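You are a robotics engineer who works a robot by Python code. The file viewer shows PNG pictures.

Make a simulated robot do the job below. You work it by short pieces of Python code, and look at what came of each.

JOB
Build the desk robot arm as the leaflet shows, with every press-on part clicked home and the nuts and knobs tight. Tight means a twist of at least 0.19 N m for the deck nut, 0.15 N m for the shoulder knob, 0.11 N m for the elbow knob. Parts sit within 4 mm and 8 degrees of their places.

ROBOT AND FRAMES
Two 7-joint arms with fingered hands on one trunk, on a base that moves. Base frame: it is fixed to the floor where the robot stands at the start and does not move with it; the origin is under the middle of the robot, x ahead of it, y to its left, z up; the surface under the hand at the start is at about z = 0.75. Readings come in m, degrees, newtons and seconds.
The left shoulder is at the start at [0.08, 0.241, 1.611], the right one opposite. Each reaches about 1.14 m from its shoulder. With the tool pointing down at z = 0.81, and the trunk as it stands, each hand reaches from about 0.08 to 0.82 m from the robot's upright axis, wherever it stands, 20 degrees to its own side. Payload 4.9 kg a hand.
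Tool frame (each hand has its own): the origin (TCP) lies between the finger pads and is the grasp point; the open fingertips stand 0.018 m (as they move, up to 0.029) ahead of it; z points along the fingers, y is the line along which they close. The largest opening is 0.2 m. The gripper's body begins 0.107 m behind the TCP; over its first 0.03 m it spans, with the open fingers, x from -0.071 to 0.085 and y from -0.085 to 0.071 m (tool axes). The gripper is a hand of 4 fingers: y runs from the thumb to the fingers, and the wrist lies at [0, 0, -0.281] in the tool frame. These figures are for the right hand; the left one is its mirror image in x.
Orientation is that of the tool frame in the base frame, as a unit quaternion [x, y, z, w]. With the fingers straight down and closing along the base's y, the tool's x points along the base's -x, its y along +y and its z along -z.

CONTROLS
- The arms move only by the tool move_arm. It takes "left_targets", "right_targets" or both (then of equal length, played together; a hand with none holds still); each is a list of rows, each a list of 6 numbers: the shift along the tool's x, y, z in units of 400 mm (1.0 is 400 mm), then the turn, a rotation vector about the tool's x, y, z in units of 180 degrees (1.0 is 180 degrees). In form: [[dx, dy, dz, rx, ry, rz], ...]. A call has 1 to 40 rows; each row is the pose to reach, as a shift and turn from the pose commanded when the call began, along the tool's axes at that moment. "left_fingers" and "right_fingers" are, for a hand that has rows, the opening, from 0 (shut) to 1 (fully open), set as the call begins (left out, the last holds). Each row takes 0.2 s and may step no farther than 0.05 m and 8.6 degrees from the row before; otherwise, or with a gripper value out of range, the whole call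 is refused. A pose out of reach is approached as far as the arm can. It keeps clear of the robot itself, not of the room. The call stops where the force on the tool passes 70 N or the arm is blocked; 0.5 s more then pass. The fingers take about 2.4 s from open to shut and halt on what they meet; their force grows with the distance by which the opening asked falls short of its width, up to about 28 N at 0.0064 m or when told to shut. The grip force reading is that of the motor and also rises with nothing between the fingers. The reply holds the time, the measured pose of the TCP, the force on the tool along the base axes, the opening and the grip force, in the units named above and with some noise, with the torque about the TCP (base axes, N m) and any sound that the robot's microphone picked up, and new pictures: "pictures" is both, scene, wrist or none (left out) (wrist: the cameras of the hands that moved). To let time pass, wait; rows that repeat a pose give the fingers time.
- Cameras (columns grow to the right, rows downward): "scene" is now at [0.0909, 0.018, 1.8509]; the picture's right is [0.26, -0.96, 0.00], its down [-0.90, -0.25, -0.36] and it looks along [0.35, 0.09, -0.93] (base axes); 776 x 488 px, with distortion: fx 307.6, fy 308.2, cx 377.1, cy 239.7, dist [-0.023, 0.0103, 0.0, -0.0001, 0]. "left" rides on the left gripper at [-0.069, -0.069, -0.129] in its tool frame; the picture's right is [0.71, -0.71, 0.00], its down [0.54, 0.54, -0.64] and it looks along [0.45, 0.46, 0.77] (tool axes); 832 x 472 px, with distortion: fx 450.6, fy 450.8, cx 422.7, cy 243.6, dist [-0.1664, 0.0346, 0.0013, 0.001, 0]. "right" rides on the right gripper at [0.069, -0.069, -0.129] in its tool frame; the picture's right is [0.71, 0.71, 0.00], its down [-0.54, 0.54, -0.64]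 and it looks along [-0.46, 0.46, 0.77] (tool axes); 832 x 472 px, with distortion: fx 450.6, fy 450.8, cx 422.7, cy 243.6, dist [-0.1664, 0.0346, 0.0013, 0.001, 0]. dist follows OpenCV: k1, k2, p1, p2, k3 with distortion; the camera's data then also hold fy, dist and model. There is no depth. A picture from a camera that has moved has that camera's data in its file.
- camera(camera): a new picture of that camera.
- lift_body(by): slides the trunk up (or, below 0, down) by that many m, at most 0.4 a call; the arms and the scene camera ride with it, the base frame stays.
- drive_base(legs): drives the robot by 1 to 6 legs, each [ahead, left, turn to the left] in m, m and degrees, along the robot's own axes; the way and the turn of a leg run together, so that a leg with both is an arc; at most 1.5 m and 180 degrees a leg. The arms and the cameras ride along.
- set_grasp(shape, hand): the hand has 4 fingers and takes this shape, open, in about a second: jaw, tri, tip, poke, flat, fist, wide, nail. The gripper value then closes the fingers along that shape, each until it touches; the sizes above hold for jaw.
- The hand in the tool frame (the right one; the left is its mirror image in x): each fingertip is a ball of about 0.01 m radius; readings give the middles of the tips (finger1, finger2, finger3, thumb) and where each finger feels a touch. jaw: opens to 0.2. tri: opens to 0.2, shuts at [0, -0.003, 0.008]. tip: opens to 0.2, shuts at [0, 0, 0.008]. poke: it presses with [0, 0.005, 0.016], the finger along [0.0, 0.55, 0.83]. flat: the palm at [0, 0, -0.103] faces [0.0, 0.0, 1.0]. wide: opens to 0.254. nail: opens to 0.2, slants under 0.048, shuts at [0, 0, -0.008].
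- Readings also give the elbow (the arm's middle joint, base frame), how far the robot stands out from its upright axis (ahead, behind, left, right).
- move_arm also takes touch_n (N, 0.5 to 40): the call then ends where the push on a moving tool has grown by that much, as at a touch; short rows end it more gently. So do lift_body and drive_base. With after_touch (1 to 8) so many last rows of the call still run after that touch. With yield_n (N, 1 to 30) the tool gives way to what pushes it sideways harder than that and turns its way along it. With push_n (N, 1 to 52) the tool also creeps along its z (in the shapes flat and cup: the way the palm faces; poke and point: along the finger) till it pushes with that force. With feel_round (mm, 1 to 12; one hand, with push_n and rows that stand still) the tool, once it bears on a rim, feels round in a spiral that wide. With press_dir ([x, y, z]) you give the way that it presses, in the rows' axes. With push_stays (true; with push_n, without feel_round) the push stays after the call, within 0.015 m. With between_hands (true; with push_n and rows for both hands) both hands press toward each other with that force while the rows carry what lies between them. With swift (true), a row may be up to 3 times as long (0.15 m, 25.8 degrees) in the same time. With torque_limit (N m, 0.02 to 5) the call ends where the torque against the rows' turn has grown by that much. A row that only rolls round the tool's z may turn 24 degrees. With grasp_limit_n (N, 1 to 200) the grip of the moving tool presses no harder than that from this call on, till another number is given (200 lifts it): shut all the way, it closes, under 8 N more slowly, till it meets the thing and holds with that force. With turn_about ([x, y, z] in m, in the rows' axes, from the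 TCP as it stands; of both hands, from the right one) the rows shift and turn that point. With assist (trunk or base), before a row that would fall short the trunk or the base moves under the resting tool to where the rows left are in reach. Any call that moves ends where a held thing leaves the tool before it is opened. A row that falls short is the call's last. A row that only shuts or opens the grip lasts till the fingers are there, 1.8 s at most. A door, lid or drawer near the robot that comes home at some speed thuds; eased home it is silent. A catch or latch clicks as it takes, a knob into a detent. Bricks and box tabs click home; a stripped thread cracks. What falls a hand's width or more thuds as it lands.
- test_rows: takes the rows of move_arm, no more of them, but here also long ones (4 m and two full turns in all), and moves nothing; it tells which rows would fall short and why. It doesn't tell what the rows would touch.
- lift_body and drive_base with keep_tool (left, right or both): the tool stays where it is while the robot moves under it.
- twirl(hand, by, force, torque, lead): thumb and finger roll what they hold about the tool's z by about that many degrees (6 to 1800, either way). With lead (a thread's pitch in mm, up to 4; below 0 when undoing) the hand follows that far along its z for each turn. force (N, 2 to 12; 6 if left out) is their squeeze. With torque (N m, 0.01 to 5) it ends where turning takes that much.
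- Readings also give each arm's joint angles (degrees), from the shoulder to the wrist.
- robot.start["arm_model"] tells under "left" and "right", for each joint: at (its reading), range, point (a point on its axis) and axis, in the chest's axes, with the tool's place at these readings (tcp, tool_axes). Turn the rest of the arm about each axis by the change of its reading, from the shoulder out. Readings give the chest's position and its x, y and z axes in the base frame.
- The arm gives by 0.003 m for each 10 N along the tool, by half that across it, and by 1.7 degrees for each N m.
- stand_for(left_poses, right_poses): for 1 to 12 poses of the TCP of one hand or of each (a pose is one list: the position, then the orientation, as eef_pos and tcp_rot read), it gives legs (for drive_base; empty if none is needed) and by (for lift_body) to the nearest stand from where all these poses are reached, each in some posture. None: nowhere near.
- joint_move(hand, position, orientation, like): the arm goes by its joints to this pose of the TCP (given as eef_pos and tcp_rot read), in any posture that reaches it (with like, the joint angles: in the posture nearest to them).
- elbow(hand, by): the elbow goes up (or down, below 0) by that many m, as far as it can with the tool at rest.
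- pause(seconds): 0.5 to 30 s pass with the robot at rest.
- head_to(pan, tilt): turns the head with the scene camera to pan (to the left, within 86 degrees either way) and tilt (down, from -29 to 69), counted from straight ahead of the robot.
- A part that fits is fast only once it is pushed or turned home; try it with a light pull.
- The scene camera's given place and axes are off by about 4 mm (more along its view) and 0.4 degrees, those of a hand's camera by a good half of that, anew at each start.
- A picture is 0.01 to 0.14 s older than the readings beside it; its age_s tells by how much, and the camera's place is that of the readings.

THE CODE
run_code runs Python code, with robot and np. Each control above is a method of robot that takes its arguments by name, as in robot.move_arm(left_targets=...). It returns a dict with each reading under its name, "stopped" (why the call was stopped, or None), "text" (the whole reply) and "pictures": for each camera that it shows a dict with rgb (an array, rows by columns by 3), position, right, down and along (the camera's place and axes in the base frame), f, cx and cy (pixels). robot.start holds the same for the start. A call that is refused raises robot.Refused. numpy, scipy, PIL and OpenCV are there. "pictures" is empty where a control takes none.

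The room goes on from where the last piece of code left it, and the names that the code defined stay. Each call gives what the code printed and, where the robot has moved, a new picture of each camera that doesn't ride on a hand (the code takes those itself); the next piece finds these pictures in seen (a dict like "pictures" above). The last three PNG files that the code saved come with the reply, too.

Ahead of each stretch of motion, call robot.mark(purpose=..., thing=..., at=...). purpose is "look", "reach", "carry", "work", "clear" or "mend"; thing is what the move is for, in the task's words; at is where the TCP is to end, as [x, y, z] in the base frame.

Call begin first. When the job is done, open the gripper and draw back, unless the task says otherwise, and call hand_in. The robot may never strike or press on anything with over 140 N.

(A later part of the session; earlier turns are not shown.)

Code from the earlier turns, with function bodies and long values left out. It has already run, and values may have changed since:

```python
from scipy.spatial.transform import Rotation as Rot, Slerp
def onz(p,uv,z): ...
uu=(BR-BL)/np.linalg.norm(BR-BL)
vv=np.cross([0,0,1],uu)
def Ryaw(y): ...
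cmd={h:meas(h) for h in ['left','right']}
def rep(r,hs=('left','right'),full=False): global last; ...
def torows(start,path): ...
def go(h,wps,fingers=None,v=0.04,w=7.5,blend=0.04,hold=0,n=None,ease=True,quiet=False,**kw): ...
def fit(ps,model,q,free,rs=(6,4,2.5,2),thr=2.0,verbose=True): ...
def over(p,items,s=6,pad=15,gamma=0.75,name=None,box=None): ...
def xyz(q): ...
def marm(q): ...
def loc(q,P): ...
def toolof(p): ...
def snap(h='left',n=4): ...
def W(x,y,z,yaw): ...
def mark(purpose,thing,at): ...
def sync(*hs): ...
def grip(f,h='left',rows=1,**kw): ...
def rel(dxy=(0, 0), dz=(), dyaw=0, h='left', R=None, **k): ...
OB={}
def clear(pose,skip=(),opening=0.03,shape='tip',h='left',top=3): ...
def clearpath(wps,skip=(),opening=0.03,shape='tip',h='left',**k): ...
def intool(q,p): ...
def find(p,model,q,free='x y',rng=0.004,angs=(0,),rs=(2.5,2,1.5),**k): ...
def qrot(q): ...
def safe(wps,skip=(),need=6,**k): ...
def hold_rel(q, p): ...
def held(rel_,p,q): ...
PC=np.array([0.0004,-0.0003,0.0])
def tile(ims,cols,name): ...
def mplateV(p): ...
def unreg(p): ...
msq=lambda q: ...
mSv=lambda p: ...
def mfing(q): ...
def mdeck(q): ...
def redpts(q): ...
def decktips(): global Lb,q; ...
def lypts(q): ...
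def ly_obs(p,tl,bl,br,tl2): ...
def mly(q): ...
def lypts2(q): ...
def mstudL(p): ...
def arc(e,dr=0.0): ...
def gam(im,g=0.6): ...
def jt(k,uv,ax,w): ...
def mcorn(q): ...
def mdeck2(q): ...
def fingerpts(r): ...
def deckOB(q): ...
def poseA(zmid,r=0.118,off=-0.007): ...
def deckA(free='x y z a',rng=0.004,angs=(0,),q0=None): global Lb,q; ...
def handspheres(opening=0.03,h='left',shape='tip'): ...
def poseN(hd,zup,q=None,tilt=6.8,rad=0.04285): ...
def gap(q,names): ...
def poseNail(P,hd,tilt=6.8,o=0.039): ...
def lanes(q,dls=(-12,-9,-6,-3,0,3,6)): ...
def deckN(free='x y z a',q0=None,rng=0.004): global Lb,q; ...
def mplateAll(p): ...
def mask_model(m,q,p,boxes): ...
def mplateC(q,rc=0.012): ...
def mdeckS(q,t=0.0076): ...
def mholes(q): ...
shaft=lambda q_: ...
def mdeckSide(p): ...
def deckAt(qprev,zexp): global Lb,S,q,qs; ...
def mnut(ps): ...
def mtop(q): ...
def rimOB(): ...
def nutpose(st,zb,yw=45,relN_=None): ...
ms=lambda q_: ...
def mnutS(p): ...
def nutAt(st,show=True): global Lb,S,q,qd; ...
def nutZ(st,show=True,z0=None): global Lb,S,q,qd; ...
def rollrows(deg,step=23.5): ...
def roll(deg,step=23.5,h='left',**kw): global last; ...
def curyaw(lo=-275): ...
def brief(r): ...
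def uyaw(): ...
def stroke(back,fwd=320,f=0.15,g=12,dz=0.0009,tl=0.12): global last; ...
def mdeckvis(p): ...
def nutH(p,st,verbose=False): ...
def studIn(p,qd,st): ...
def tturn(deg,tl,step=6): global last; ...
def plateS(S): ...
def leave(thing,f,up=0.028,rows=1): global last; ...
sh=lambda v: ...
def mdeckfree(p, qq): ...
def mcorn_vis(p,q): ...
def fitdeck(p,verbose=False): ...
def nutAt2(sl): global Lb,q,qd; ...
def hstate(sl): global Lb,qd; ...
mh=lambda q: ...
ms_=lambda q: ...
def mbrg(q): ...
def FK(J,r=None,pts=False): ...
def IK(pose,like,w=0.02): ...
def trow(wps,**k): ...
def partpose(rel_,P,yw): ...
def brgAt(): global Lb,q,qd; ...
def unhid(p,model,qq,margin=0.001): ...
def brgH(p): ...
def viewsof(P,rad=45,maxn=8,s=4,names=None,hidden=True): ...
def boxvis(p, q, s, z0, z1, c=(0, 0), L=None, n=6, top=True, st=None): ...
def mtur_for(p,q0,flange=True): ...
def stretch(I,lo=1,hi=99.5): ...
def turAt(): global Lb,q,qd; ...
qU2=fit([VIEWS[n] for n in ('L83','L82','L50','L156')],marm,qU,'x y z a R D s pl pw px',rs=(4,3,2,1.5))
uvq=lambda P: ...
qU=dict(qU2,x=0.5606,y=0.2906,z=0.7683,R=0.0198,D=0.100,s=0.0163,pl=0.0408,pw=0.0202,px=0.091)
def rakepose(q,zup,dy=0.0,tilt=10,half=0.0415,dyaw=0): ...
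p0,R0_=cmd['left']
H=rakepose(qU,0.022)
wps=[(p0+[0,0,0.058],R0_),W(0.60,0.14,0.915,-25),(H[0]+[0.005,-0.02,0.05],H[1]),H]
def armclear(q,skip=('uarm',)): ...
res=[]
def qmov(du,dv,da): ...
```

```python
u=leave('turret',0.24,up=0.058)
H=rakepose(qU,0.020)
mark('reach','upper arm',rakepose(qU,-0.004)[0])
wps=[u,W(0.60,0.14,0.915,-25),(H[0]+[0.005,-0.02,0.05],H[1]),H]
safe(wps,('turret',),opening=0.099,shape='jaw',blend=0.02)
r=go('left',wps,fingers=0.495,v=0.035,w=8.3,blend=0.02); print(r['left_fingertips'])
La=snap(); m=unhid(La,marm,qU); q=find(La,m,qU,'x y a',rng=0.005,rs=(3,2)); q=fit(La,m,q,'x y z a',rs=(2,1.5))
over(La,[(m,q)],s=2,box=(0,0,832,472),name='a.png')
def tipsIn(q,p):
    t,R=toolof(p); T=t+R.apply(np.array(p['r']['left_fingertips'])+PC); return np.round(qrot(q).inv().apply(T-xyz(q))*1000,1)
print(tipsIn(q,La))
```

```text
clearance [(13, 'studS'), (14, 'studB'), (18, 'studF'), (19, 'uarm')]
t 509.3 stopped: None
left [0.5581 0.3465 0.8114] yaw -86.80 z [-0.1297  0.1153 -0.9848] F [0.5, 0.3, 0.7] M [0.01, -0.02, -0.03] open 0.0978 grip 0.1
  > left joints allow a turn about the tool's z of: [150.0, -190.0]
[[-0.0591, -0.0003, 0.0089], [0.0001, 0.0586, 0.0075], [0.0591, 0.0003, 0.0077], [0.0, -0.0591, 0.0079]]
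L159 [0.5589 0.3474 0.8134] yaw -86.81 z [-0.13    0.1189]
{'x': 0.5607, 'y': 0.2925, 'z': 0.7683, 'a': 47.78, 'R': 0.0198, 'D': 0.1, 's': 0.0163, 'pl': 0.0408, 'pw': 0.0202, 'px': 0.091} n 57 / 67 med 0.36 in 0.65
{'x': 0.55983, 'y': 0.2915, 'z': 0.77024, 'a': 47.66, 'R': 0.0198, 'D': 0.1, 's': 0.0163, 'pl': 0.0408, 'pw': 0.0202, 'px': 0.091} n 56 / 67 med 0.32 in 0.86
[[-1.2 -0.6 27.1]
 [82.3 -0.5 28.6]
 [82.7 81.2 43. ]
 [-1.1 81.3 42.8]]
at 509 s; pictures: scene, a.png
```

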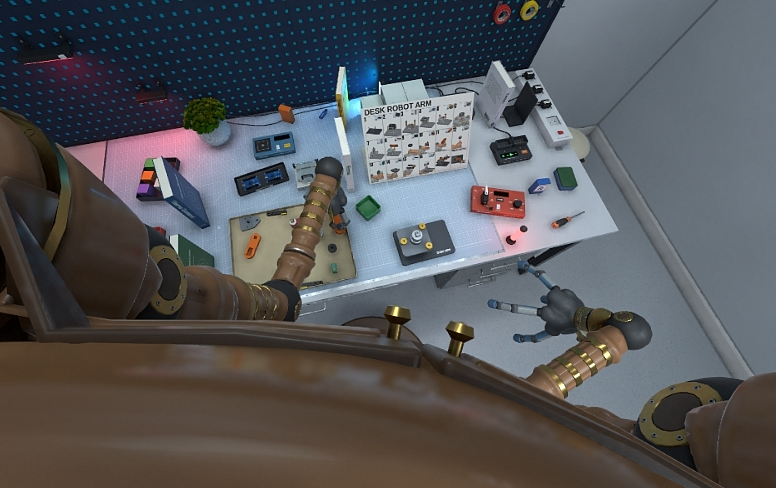

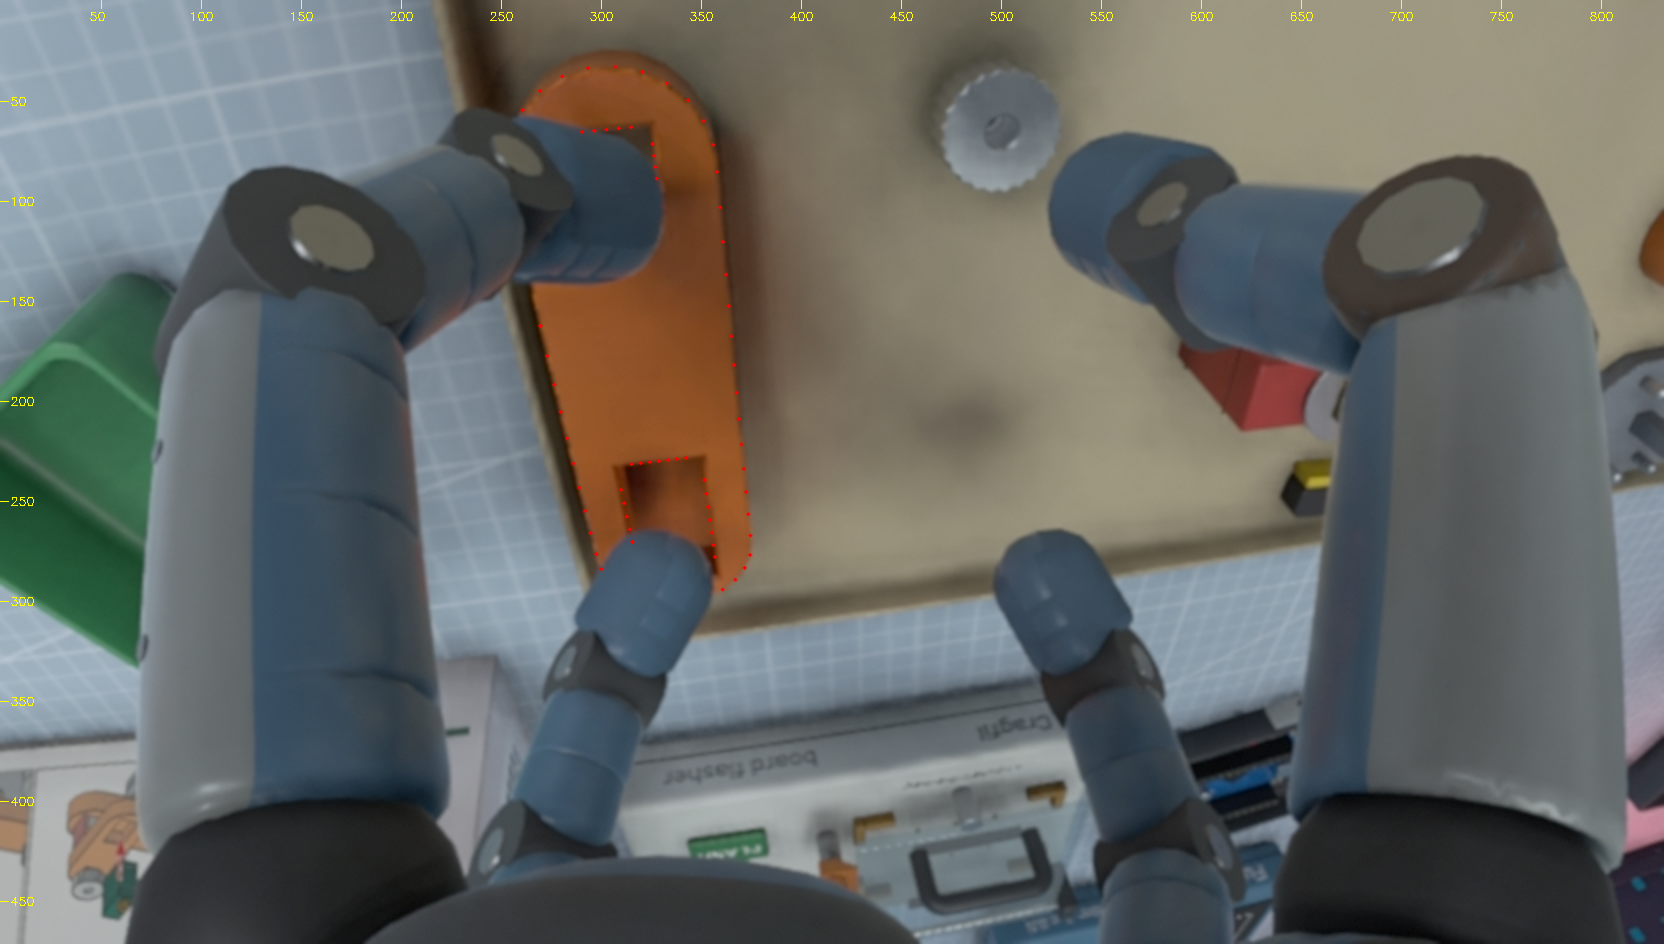

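```python
qU=q; Lsil=La
c=onz(La,(500,65),0.768); qK2=fit(La,mtop,dict(x=c[0],y=c[1],z=0.768,a=0,r=0.0126,rh=0.0035),'x y r rh',rs=(3,2,1.5))
inU=lambda P:np.round(qrot(qU).inv().apply(np.array(P)-xyz(qU))*1000,1)
print('silver',inU(xyz(qK2)),'back rim top',inU(onz(La,[(400,311),(470,300)],0.767)),'back rim foot',inU(onz(La,[(400,299),(470,288)],0.755)),'right rim top',inU(onz(La,[(222,30),(266,190)],0.767)))
sync('left'); p0,R0_=cmd['left']; d=qrot(qU).apply([0.001,0.0005,0])
path=[(p0+d+[0,0,-z],R0_) for z in (0.005,0.010,0.014,0.017,0.020,0.023,0.026)]
r=robot.move_arm(left_targets=torows(cmd['left'],path),touch_n=2.0); rep(r,['left']); sync('left')
Lb=snap(); m=unhid(Lb,marm,qU); q=find(Lb,m,qU,'x y a',rng=0.003,rs=(3,2)); q=fit(Lb,m,q,'x y z a',rs=(2,1.5)); print(tipsIn(q,Lb))
over(Lb,[(m,q)],s=2,box=(0,0,832,472),name='a.png')
```

```text
{'x': 0.50133, 'y': 0.34225, 'z': 0.768, 'a': 0, 'r': 0.01253, 'rh': 0.00385} n 37 / 38 med 0.25 in 0.95
silver [-1.9 77.4 -2.2] back rim top [[138.   31.9  -3.2]
 [136.7  73.8  -3.2]] back rim foot [[140.8  33.5 -15.2]
 [139.3  77.1 -15.2]] right rim top [[-23.  -27.4  -3.2]
 [ 46.8 -24.9  -3.2]]
t 511.4 stopped: stopped in row 7 (left hand): the force on the tool changed by as much as was asked; the commanded pose now lies on the row's line, as far along as the tool got
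left [0.559  0.3482 0.7913] yaw -86.81 z [-0.1296  0.1125 -0.9852] F [0.9, 0.6, 0.8] M [-0.04, -0.02, 0.01] open 0.0985 grip 0.0
  > left_touch: [[-0.0666, -0.0049, 0.0123], -, -, -]
  > left joints allow a turn about the tool's z of: [150.0, -190.0]
  > stopped in row 7 (left hand): the force on the tool changed by as much as was asked; the commanded pose now lies on the row's line, as far along as the tool got
L160 [0.5596 0.3474 0.7917] yaw -86.81 z [-0.1292  0.1154]
{'x': 0.56044, 'y': 0.28933, 'z': 0.77024, 'a': 48.28, 'R': 0.0198, 'D': 0.1, 's': 0.0163, 'pl': 0.0408, 'pw': 0.0202, 'px': 0.091} n 56 / 58 med 0.30 in 0.80
{'x': 0.56048, 'y': 0.28936, 'z': 0.76999, 'a': 48.28, 'R': 0.0198, 'D': 0.1, 's': 0.0163, 'pl': 0.0408, 'pw': 0.0202, 'px': 0.091} n 55 / 58 med 0.34 in 0.89
[[ 0.4  1.5  6.8]
 [84.  -0.1  7.2]
 [85.2 81.6 21.4]
 [ 1.4 82.6 21.3]]
at 511 s; pictures: scene, a.png
```

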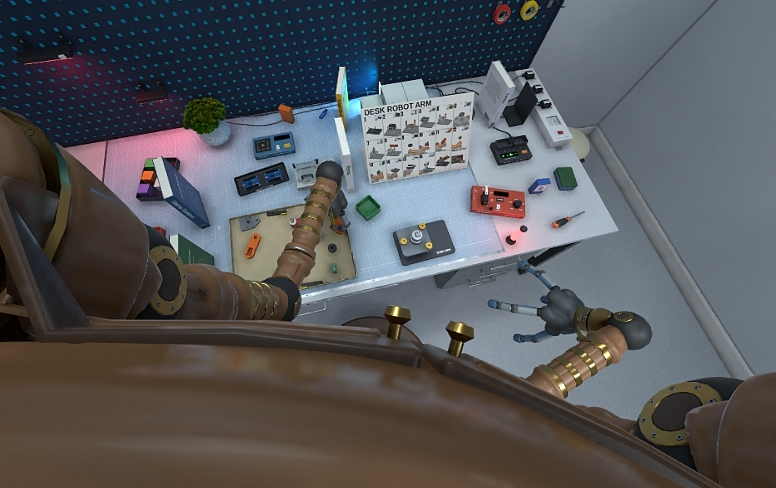

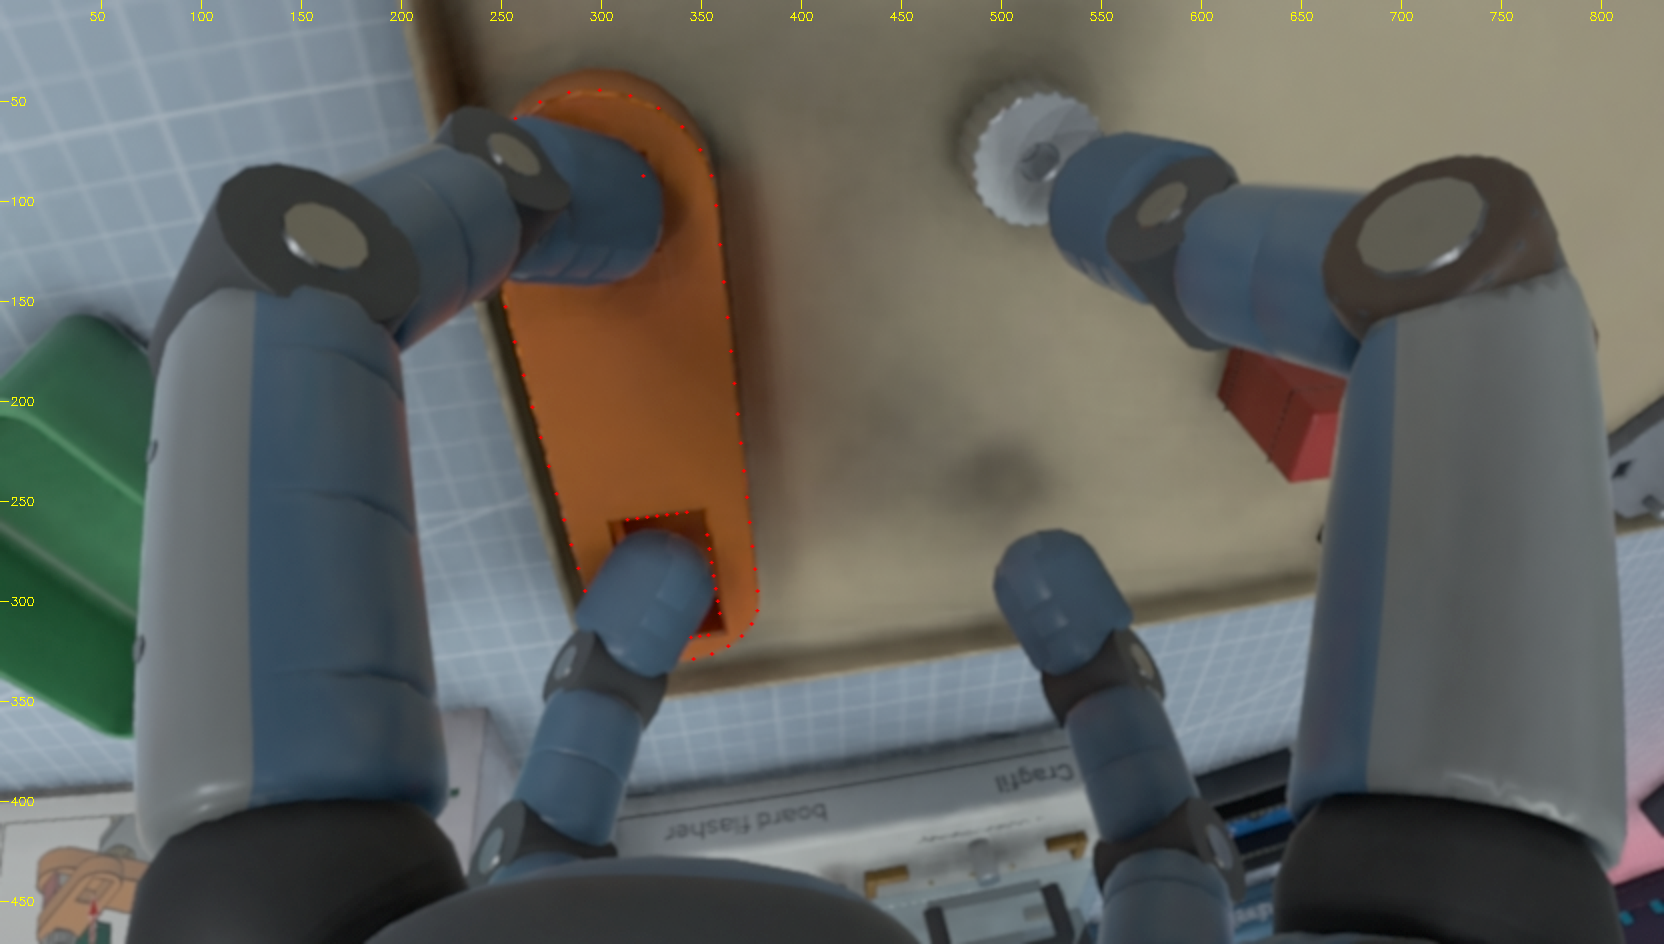

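```python
qU=q; OB['silver']=np.array([[qK2['x'],qK2['y'],0.0126,0.768]])
p0,R0_=cmd['left']; d=qrot(qU).apply([0.012,0.031,0]); mark('work','upper arm',p0+d)
r=go('left',[(p0+d,R0_)],v=0.007,touch_n=9)
Lb=snap(); q1=dict(qU,x=qU['x']+d[0],y=qU['y']+d[1]); m=unhid(Lb,marm,q1); q=find(Lb,m,q1,'x y a',rng=0.005,angs=(-3,0,3),rs=(3,2)); q=fit(Lb,m,q,'x y z a',rs=(2,1.5)); print(tipsIn(q,Lb))
over(Lb,[(m,q)],s=2,box=(0,0,832,472),name='a.png')
```

```text
t 513.3 stopped: None
left [0.5431 0.3765 0.791 ] yaw -86.88 z [-0.1295  0.1153 -0.9849] F [0.6, 0.4, -0.5] M [-0.03, 0.01, -0.02] open 0.0986 grip 0.0
  > left joints allow a turn about the tool's z of: [150.0, -190.0]
L161 [0.5435 0.3762 0.7927] yaw -86.84 z [-0.1291  0.1156]
{'x': 0.54478, 'y': 0.31627, 'z': 0.76999, 'a': 46.77, 'R': 0.0198, 'D': 0.1, 's': 0.0163, 'pl': 0.0408, 'pw': 0.0202, 'px': 0.091} n 47 / 53 med 0.29 in 0.87
{'x': 0.54474, 'y': 0.31624, 'z': 0.7701, 'a': 46.76, 'R': 0.0198, 'D': 0.1, 's': 0.0163, 'pl': 0.0408, 'pw': 0.0202, 'px': 0.091} n 47 / 53 med 0.30 in 0.89
[[ 1.5  3.1  7.8]
 [85.   3.7  8.1]
 [84.2 85.4 22.3]
 [ 0.4 84.3 22.2]]
at 513 s; pictures: scene, a.png
```

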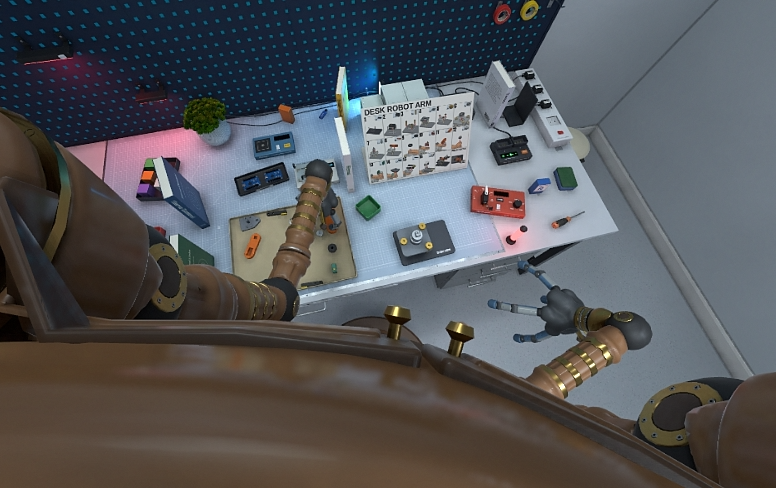

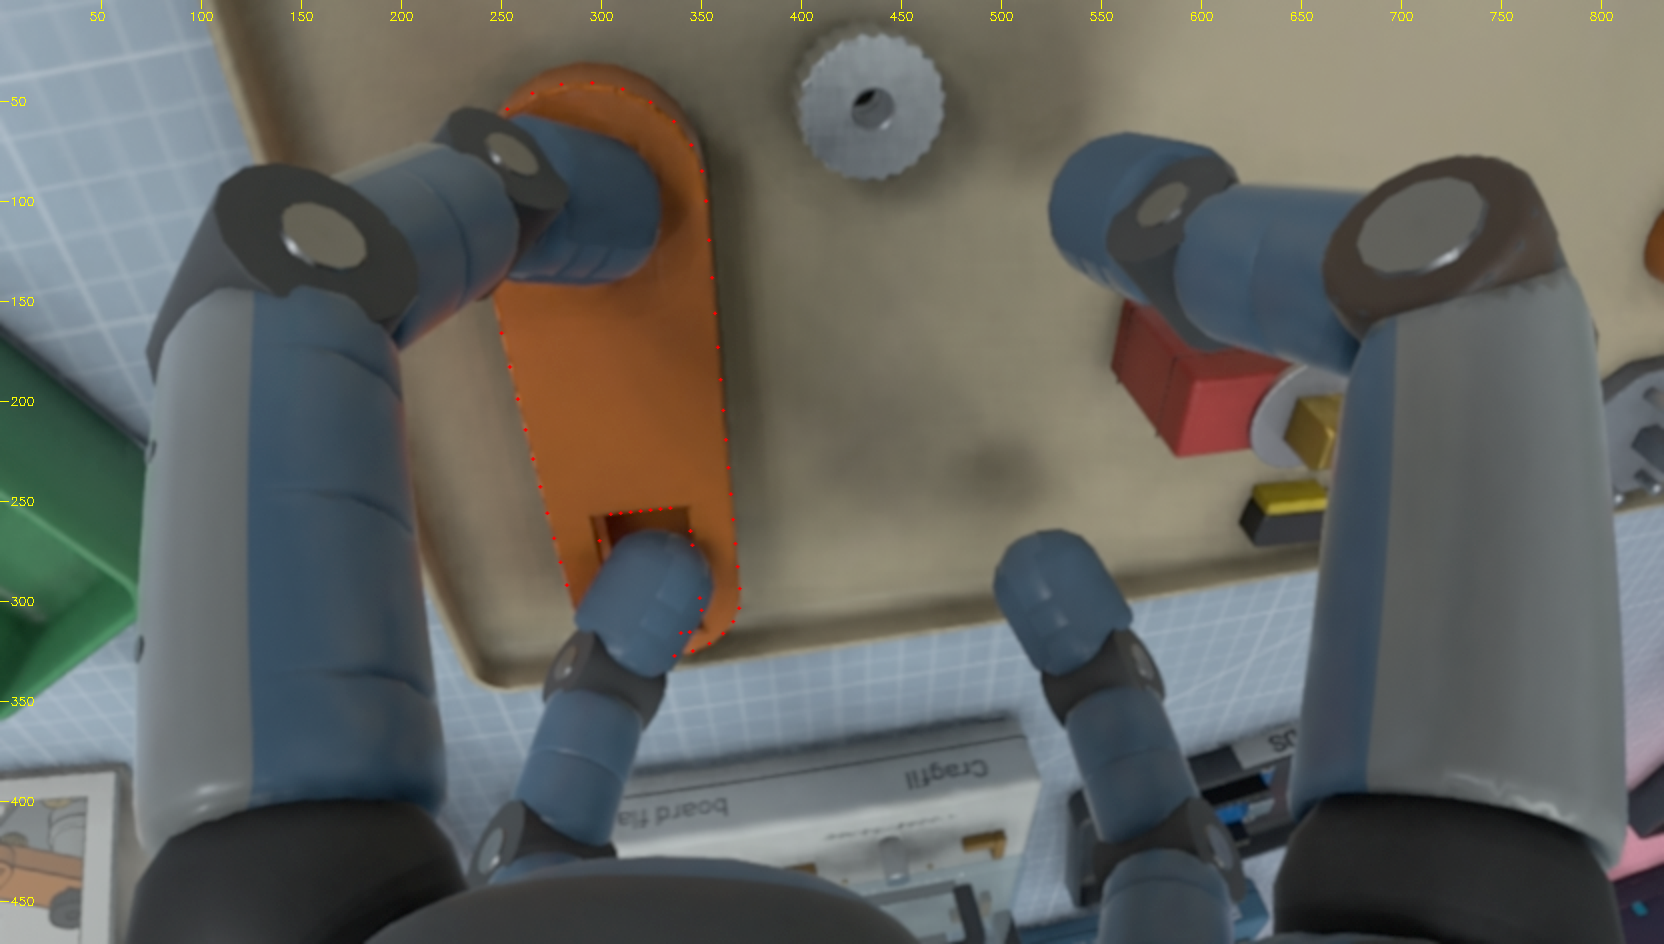

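```python
qU=q; CU=0.050
c=onz(Lb,(435,53),0.769); qK2=fit(Lb,mtop,dict(qK2,x=c[0],y=c[1],z=0.769),'x y',rs=(3,2,1.5)); OB['silver']=np.array([[qK2['x'],qK2['y'],0.0126,0.768]]); print(inU(xyz(qK2)))
OB['uarm']=np.array([[*loc(qU,[x,0,0])[0][:2],0.0198,0.769] for x in np.linspace(0,0.1,11)])
R=Ryaw(qU['a']-135); g=loc(qU,[CU,0,0])[0]-R.apply(PC)
print(clear((np.array([g[0],g[1],0.775]),R),(),0.078,'jaw',top=4))
sync('left'); p0,R0_=cmd['left']; mark('reach','upper arm',[g[0],g[1],0.775])
wps=[(p0+[0,0,0.014],R0_),(np.array([g[0],g[1],0.803]),R),(np.array([g[0],g[1],0.796]),R)]
r=go('left',wps[:1],v=0.012,ease=False,quiet=True)
r=go('left',wps[1:],fingers=0.39,v=0.02,w=4,blend=0.006); print(r['left_fingertips'])
La=snap(); m=unhid(La,marm,qU); q=find(La,m,qU,'x y a',rng=0.004,rs=(3,2)); q=fit(La,m,q,'x y z a',rs=(2,1.5)); print(tipsIn(q,La))
over(La,[(m,q)],s=2,box=(0,0,832,472),name='a.png')
```

```text
{'x': 0.50073, 'y': 0.34082, 'z': 0.769, 'a': 0, 'r': 0.01253, 'rh': 0.00385} n 38 / 38 med 0.35 in 0.76
[-12.2  48.9  -1.1]
[(1, 'rim'), (2, 'silver'), (4, 'uarm'), (33, 'whitebook')]
t 515.3 stopped: None
left [0.5793 0.3523 0.7945] yaw -87.89 z [-0.0028 -0.0029 -1.    ] F [-0.7, 0.1, -0.4] M [-0.02, 0.0, -0.03] open 0.0768 grip 0.0
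  > left joints allow a turn about the tool's z of: [140.0, -200.0]
[[-0.0474, 0.0, 0.0074], [-0.0006, 0.0466, 0.0081], [0.0467, -0.0003, 0.0061], [-0.0005, -0.0482, 0.008]]
L162 [0.5803 0.3528 0.7941] yaw -87.94 z [-0.0012 -0.0023]
{'x': 0.54552, 'y': 0.31606, 'z': 0.7701, 'a': 46.54, 'R': 0.0198, 'D': 0.1, 's': 0.0163, 'pl': 0.0408, 'pw': 0.0202, 'px': 0.091} n 93 / 100 med 0.53 in 0.59
{'x': 0.54584, 'y': 0.3164, 'z': 0.76838, 'a': 46.59, 'R': 0.0198, 'D': 0.1, 's': 0.0163, 'pl': 0.0408, 'pw': 0.0202, 'px': 0.091} n 87 / 100 med 0.40 in 0.91
[[ 17.  -33.3  18.4]
 [ 83.  -32.6  17.5]
 [ 82.7  34.   19.5]
 [ 15.5  33.9  17.7]]
at 515 s; pictures: scene, a.png
```

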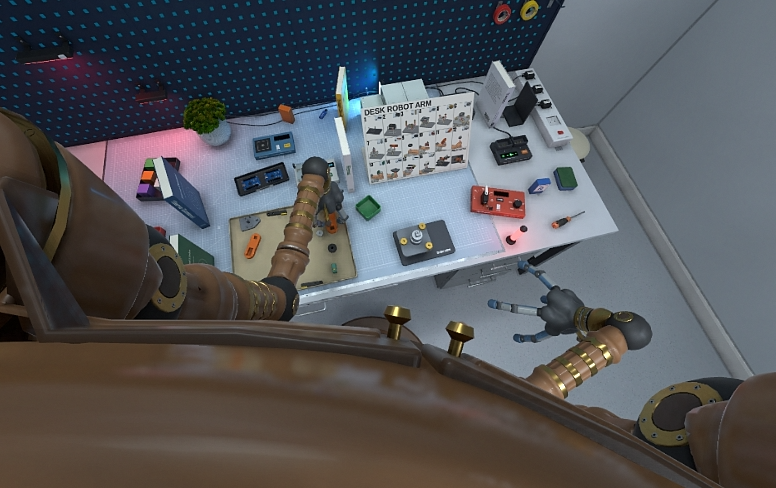

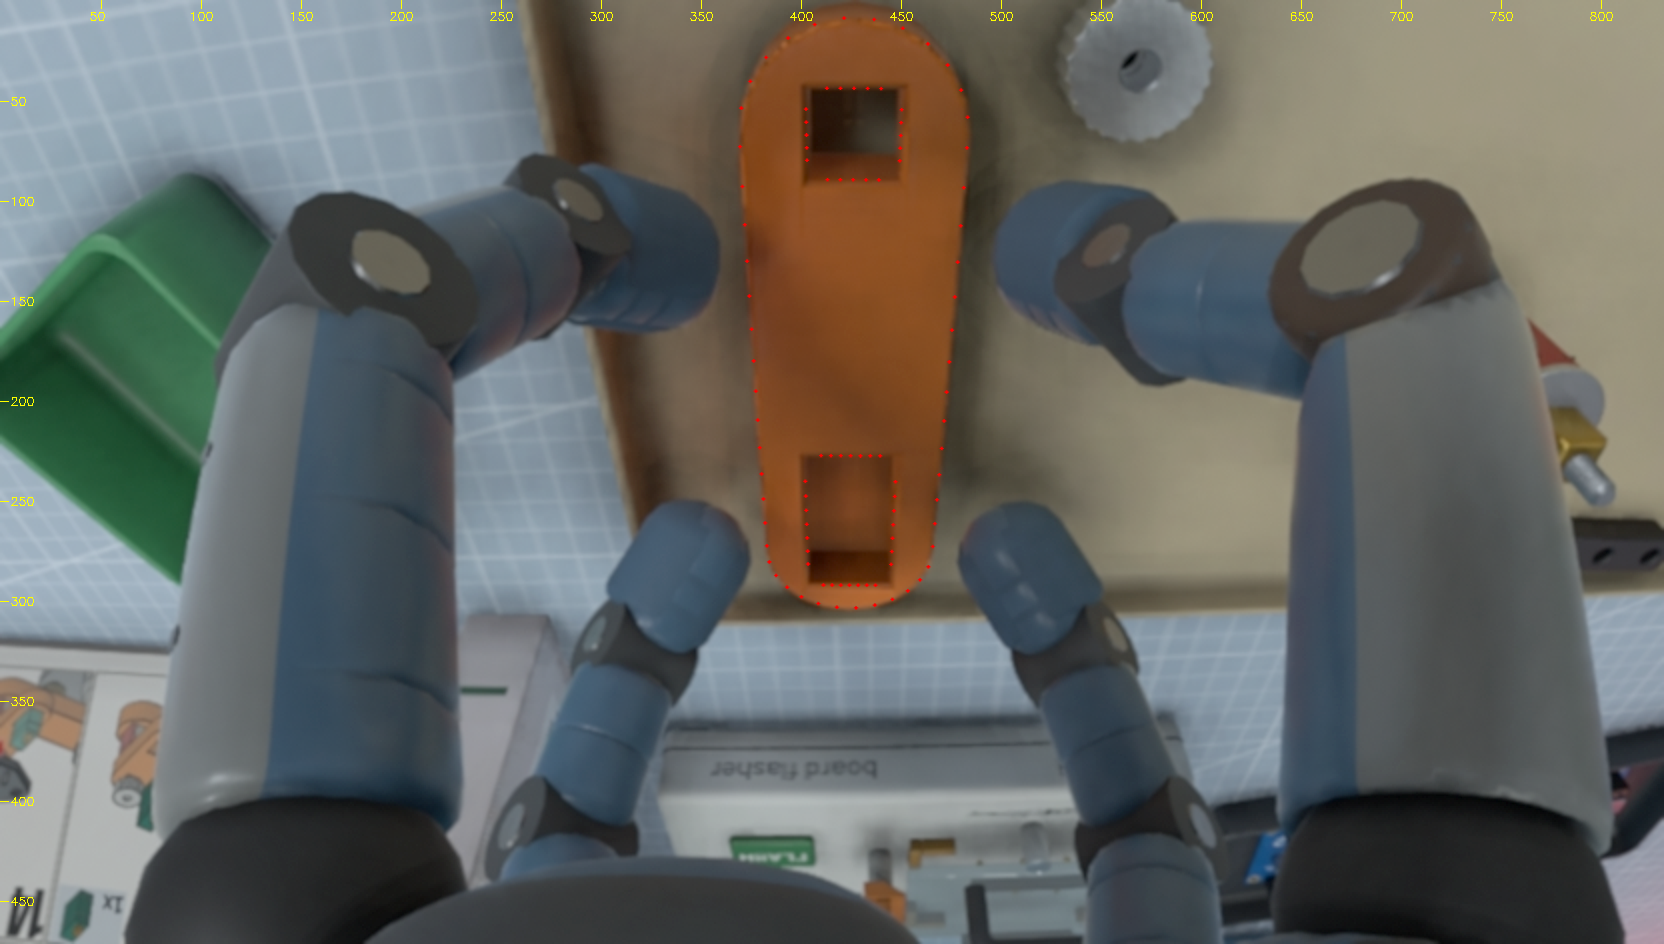

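```python
qU=q; sync('left'); p0,R0_=cmd['left']; d=qrot(qU).apply([0.0015,-0.0003,0])
path=[(p0+d+[0,0,-z],R0_) for z in (0.004,0.009,0.013,0.017,0.0205)]
r=robot.move_arm(left_targets=torows(cmd['left'],path),touch_n=2.0); rep(r,['left']); sync('left')
Lb=snap(); m=unhid(Lb,marm,qU); q=find(Lb,m,qU,'x y a',rng=0.003,rs=(3,2)); q=fit(Lb,m,q,'x y z a',rs=(2,1.5)); print(tipsIn(q,Lb))
over(Lb,[(m,q)],s=2,box=(0,0,832,472),name='a.png')
```

```text
t 517.2 stopped: stopped in row 5 (left hand): the force on the tool changed by as much as was asked; the commanded pose now lies on the row's line, as far along as the tool got
left [0.5814 0.3545 0.7753] yaw -87.89 z [ 0.0001 -0.0028 -1.    ] F [-0.9, 0.3, 1.4] M [-0.01, -0.04, -0.01] open 0.0774 grip 0.1
  > left_touch: [[-0.0482, 0.0003, 0.0206], [0.0009, 0.0481, 0.0204], -, -]
  > left joints allow a turn about the tool's z of: [150.0, -200.0]
  > stopped in row 5 (left hand): the force on the tool changed by as much as was asked; the commanded pose now lies on the row's line, as far along as the tool got
L163 [0.5817 0.3537 0.7742] yaw -87.85 z [ 0.0017 -0.0022]
{'x': 0.54561, 'y': 0.31649, 'z': 0.76838, 'a': 46.59, 'R': 0.0198, 'D': 0.1, 's': 0.0163, 'pl': 0.0408, 'pw': 0.0202, 'px': 0.091} n 88 / 100 med 0.46 in 0.84
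{'x': 0.54553, 'y': 0.31638, 'z': 0.76872, 'a': 46.58, 'R': 0.0198, 'D': 0.1, 's': 0.0163, 'pl': 0.0408, 'pw': 0.0202, 'px': 0.091} n 85 / 100 med 0.37 in 0.82
[[ 17.9 -35.4  -2.3]
 [ 87.2 -34.4  -3.2]
 [ 85.4  33.5  -3.2]
 [ 17.2  33.2  -2.6]]
at 517 s; pictures: scene, a.png
```

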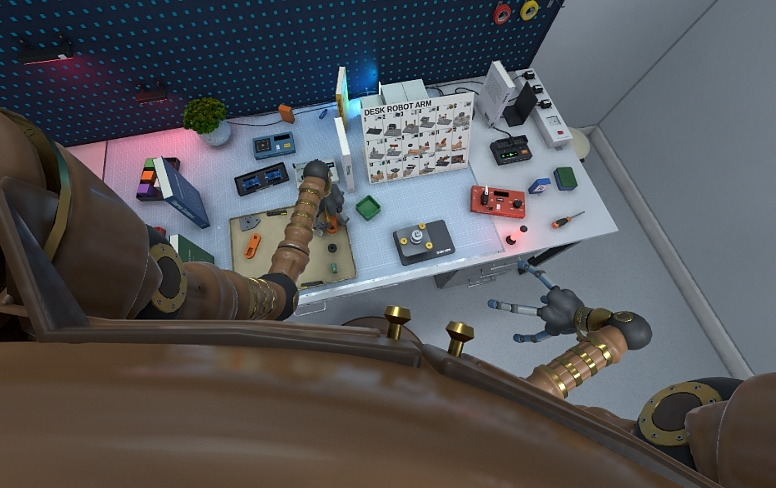

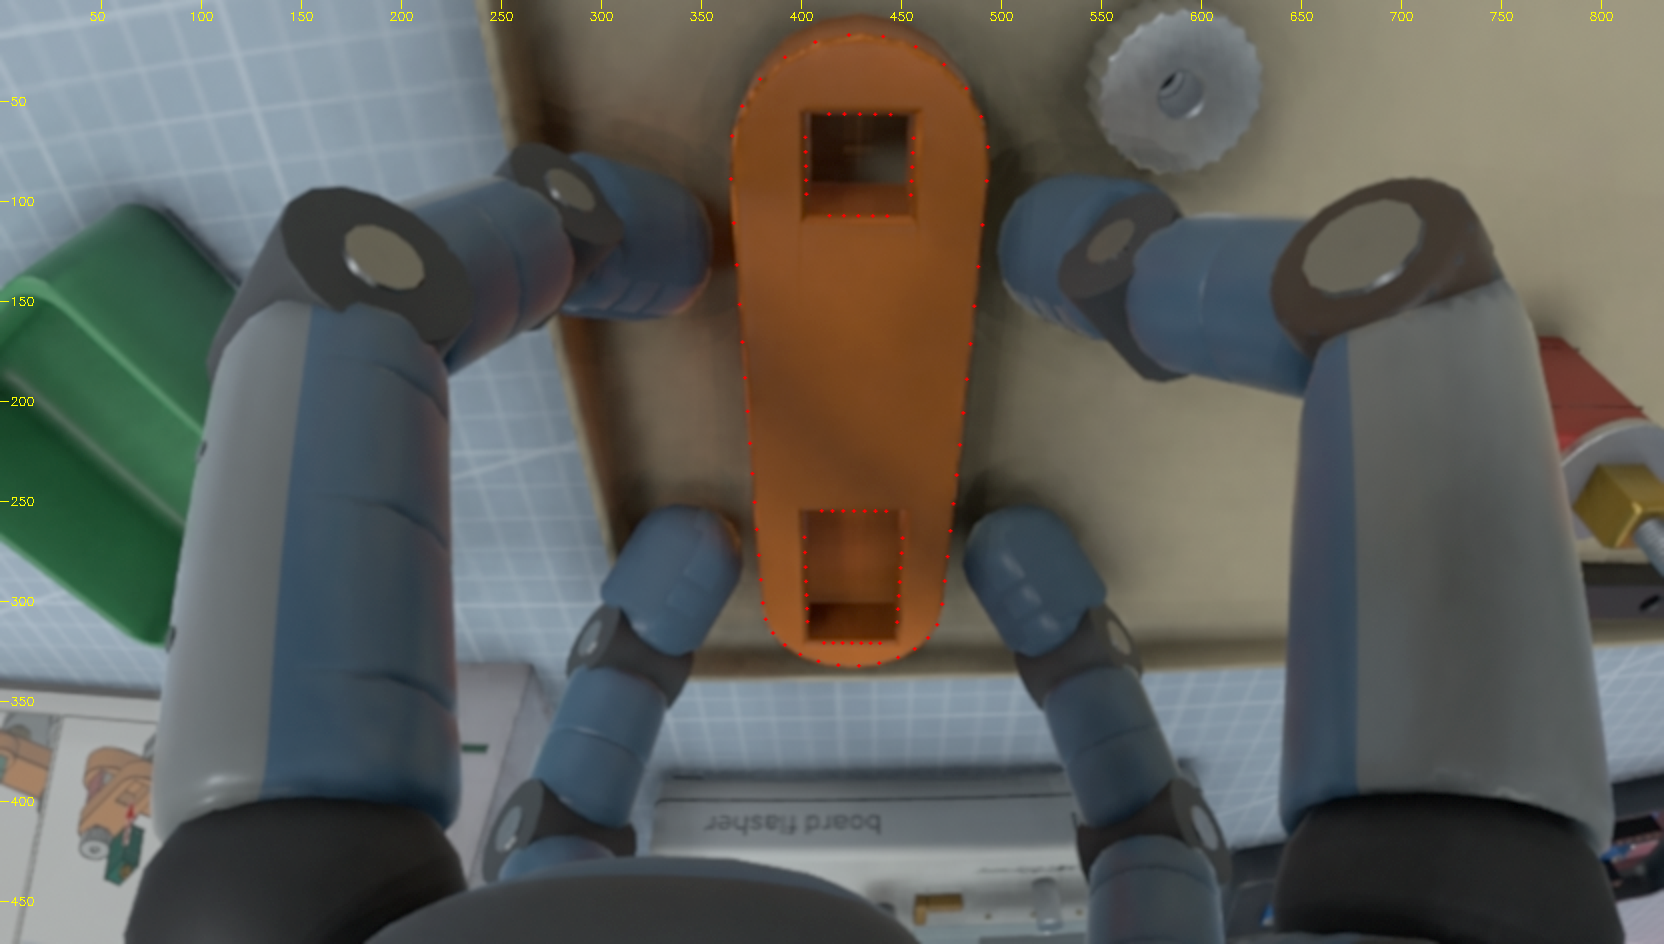

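```python
qU=q
r=robot.move_arm(left_targets=[[0,0,-0.0006/0.4,0,0,0]],left_fingers=0.0,grasp_limit_n=12); rep(r,['left'])
if r['left_grip_force']<7: r=grip(0,grasp_limit_n=12); last=r
print(r['left_fingertips'])
Lc=snap(); m=unhid(Lc,marm,qU); q=fit(Lc,m,dict(qU,tx=0,ty=0),'x y z a tx ty',rs=(3,2,1.5)); print(tipsIn(q,Lc))
over(Lc,[(m,q)],s=2,box=(0,0,832,472),name='a.png')
```

```text
t 518.7 stopped: None
left [0.5813 0.3541 0.7755] yaw -87.89 z [ 0.0001 -0.0028 -1.    ] F [-0.4, 0.1, 0.3] M [-0.02, 0.01, 0.01] open 0.0595 grip 11.7
  > left_touch: [[-0.0318, -0.0003, 0.0095], [0.0019, 0.0298, 0.0058], [0.0311, 0.0012, 0.0063], [-0.0049, -0.0309, 0.0072]]
  > left joints allow a turn about the tool's z of: [150.0, -200.0]
[[-0.0351, 0.0028, 0.0059], [-0.0022, 0.0346, 0.0068], [0.0349, -0.0029, 0.0059], [0.0005, -0.0361, 0.0064]]
L164 [0.5817 0.3533 0.7743] yaw -87.87 z [ 0.0007 -0.0013]
{'x': 0.54728, 'y': 0.31366, 'z': 0.76973, 'a': 48.89, 'R': 0.0198, 'D': 0.1, 's': 0.0163, 'pl': 0.0408, 'pw': 0.0202, 'px': 0.091, 'tx': 1.98, 'ty': 1.27} n 38 / 93 med 0.24 in 0.79
[[ 28.9 -25.5  -0.7]
 [ 74.6 -26.2  -2.1]
 [ 75.9  26.5  -3.3]
 [ 28.1  27.2  -3.3]]
at 519 s; pictures: scene, a.png
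```

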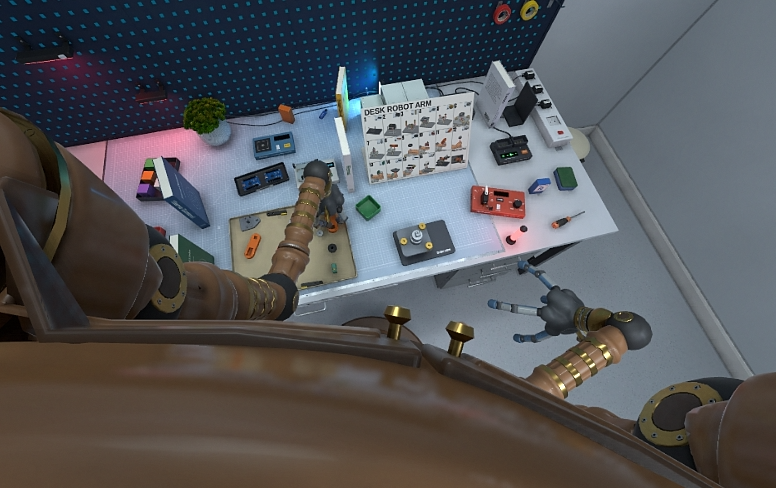

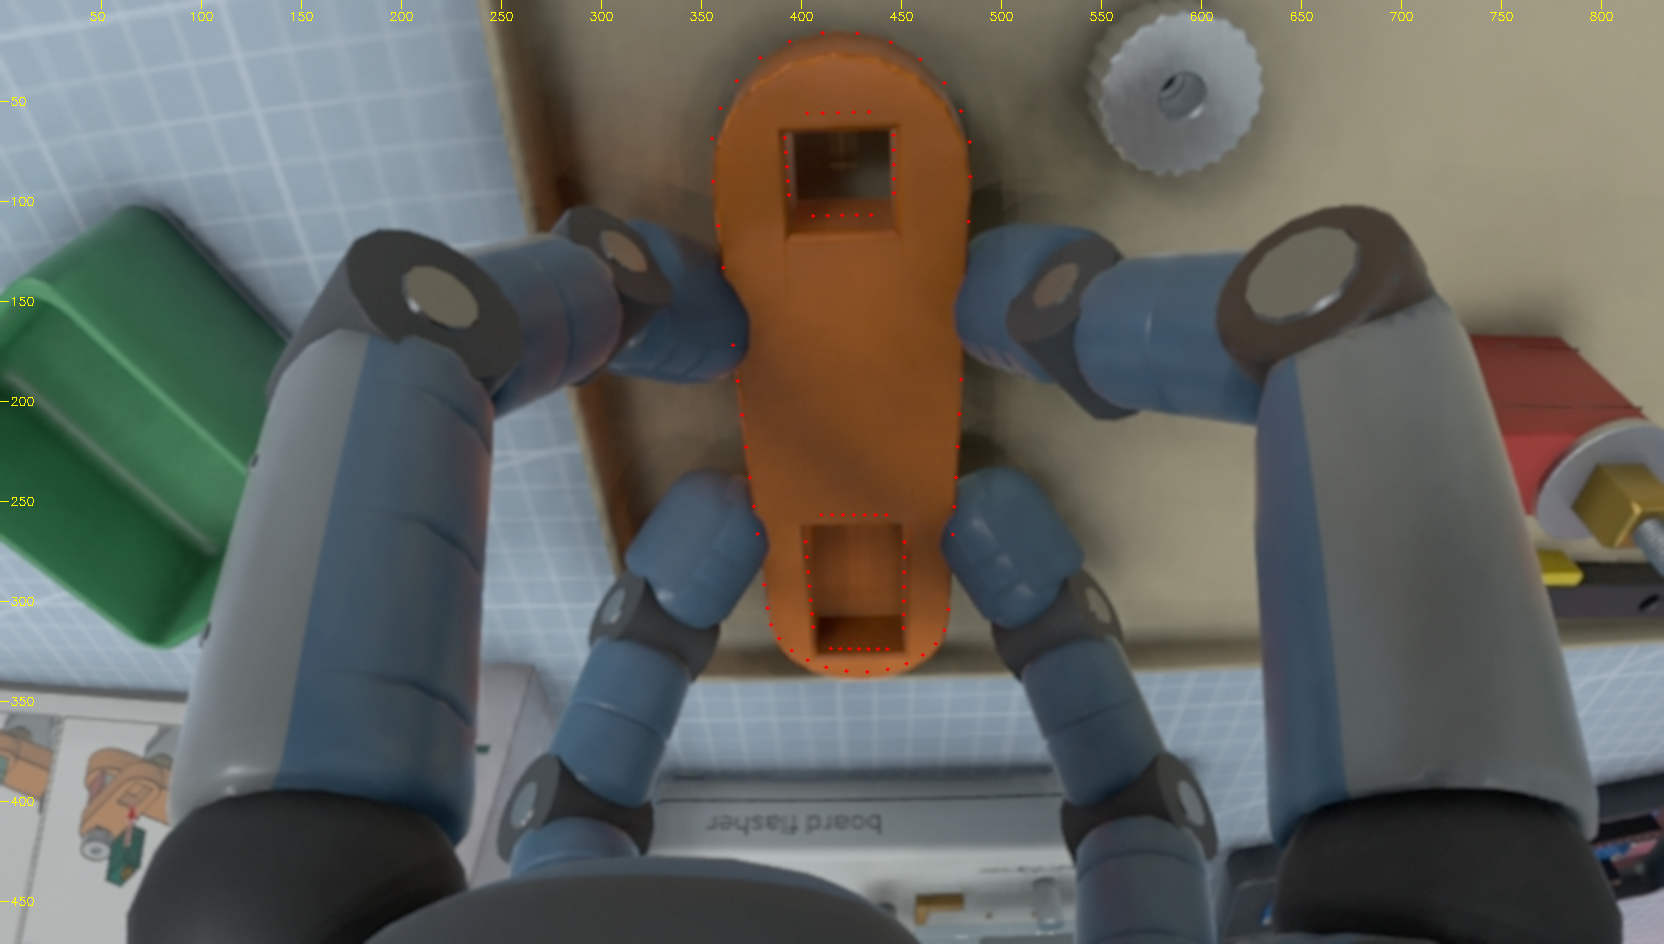

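```python
q=find(Lc,m,dict(qU,a=48.9,tx=0,ty=0),'x y a',rng=0.005,rs=(3,2)); q=fit(Lc,m,q,'x y z a tx ty',rs=(2,1.5))
qf=fit(Lb,unhid(Lb,marm,qU),dict(qU,tx=0,ty=0),'x y z a tx ty',rs=(2,1.5))
relU=hold_rel(q,Lc); qU=q
mark('carry','upper arm',[0.712,-0.008,0.876]); sync('left')
r=rel(dz=[0.016],v=0.007)
Ld=snap(); q=held(relU,Ld,qU); m=unhid(Ld,marm,q); q=fit(Ld,m,q,'x y z a tx ty',rs=(4,3,2,1.5)); print(intool(q,Ld)*1000,relU[0]*1000,tipsIn(q,Ld))
over(Ld,[(m,q)],s=3,box=(280,0,580,350),name='a.png')
```

```text
{'x': 0.5497, 'y': 0.31629, 'z': 0.76872, 'a': 48.81, 'R': 0.0198, 'D': 0.1, 's': 0.0163, 'pl': 0.0408, 'pw': 0.0202, 'px': 0.091, 'tx': 0, 'ty': 0} n 71 / 93 med 0.96 in 0.41
{'x': 0.54945, 'y': 0.31598, 'z': 0.76927, 'a': 48.88, 'R': 0.0198, 'D': 0.1, 's': 0.0163, 'pl': 0.0408, 'pw': 0.0202, 'px': 0.091, 'tx': 1.39, 'ty': 0.73} n 76 / 93 med 0.37 in 0.79
{'x': 0.54546, 'y': 0.31633, 'z': 0.76895, 'a': 46.62, 'R': 0.0198, 'D': 0.1, 's': 0.0163, 'pl': 0.0408, 'pw': 0.0202, 'px': 0.091, 'tx': -0.74, 'ty': -0.63} n 85 / 100 med 0.36 in 0.87
t 520.0 stopped: None
left [0.5812 0.3543 0.7906] yaw -87.89 z [-0.0014 -0.0014 -1.    ] F [-0.3, 0.0, 0.7] M [-0.01, 0.02, 0.04] open 0.0589 grip 11.7
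  > left_touch: [[-0.0321, -0.0017, 0.0122], [0.0026, 0.0311, 0.006], [0.0309, 0.0032, 0.0055], [-0.0056, -0.0318, 0.0075]]
  > left joints allow a turn about the tool's z of: [140.0, -200.0]
L165 [0.5818 0.3546 0.7908] yaw -87.90 z [0.002  0.0005]
{'x': 0.54843, 'y': 0.31764, 'z': 0.78612, 'a': 47.91, 'R': 0.0198, 'D': 0.1, 's': 0.0163, 'pl': 0.0408, 'pw': 0.0202, 'px': 0.091, 'tx': 0.21, 'ty': -0.01} n 78 / 96 med 0.27 in 0.83
[-35.6666 -34.6868   4.5653] [-36.0482 -33.5859   5.0076] [[ 25.5 -25.6  -2. ]
 [ 72.4 -25.9  -2.2]
 [ 74.   26.3  -2.2]
 [ 25.   26.7  -2. ]]
at 520 s; pictures: scene, a.png
```

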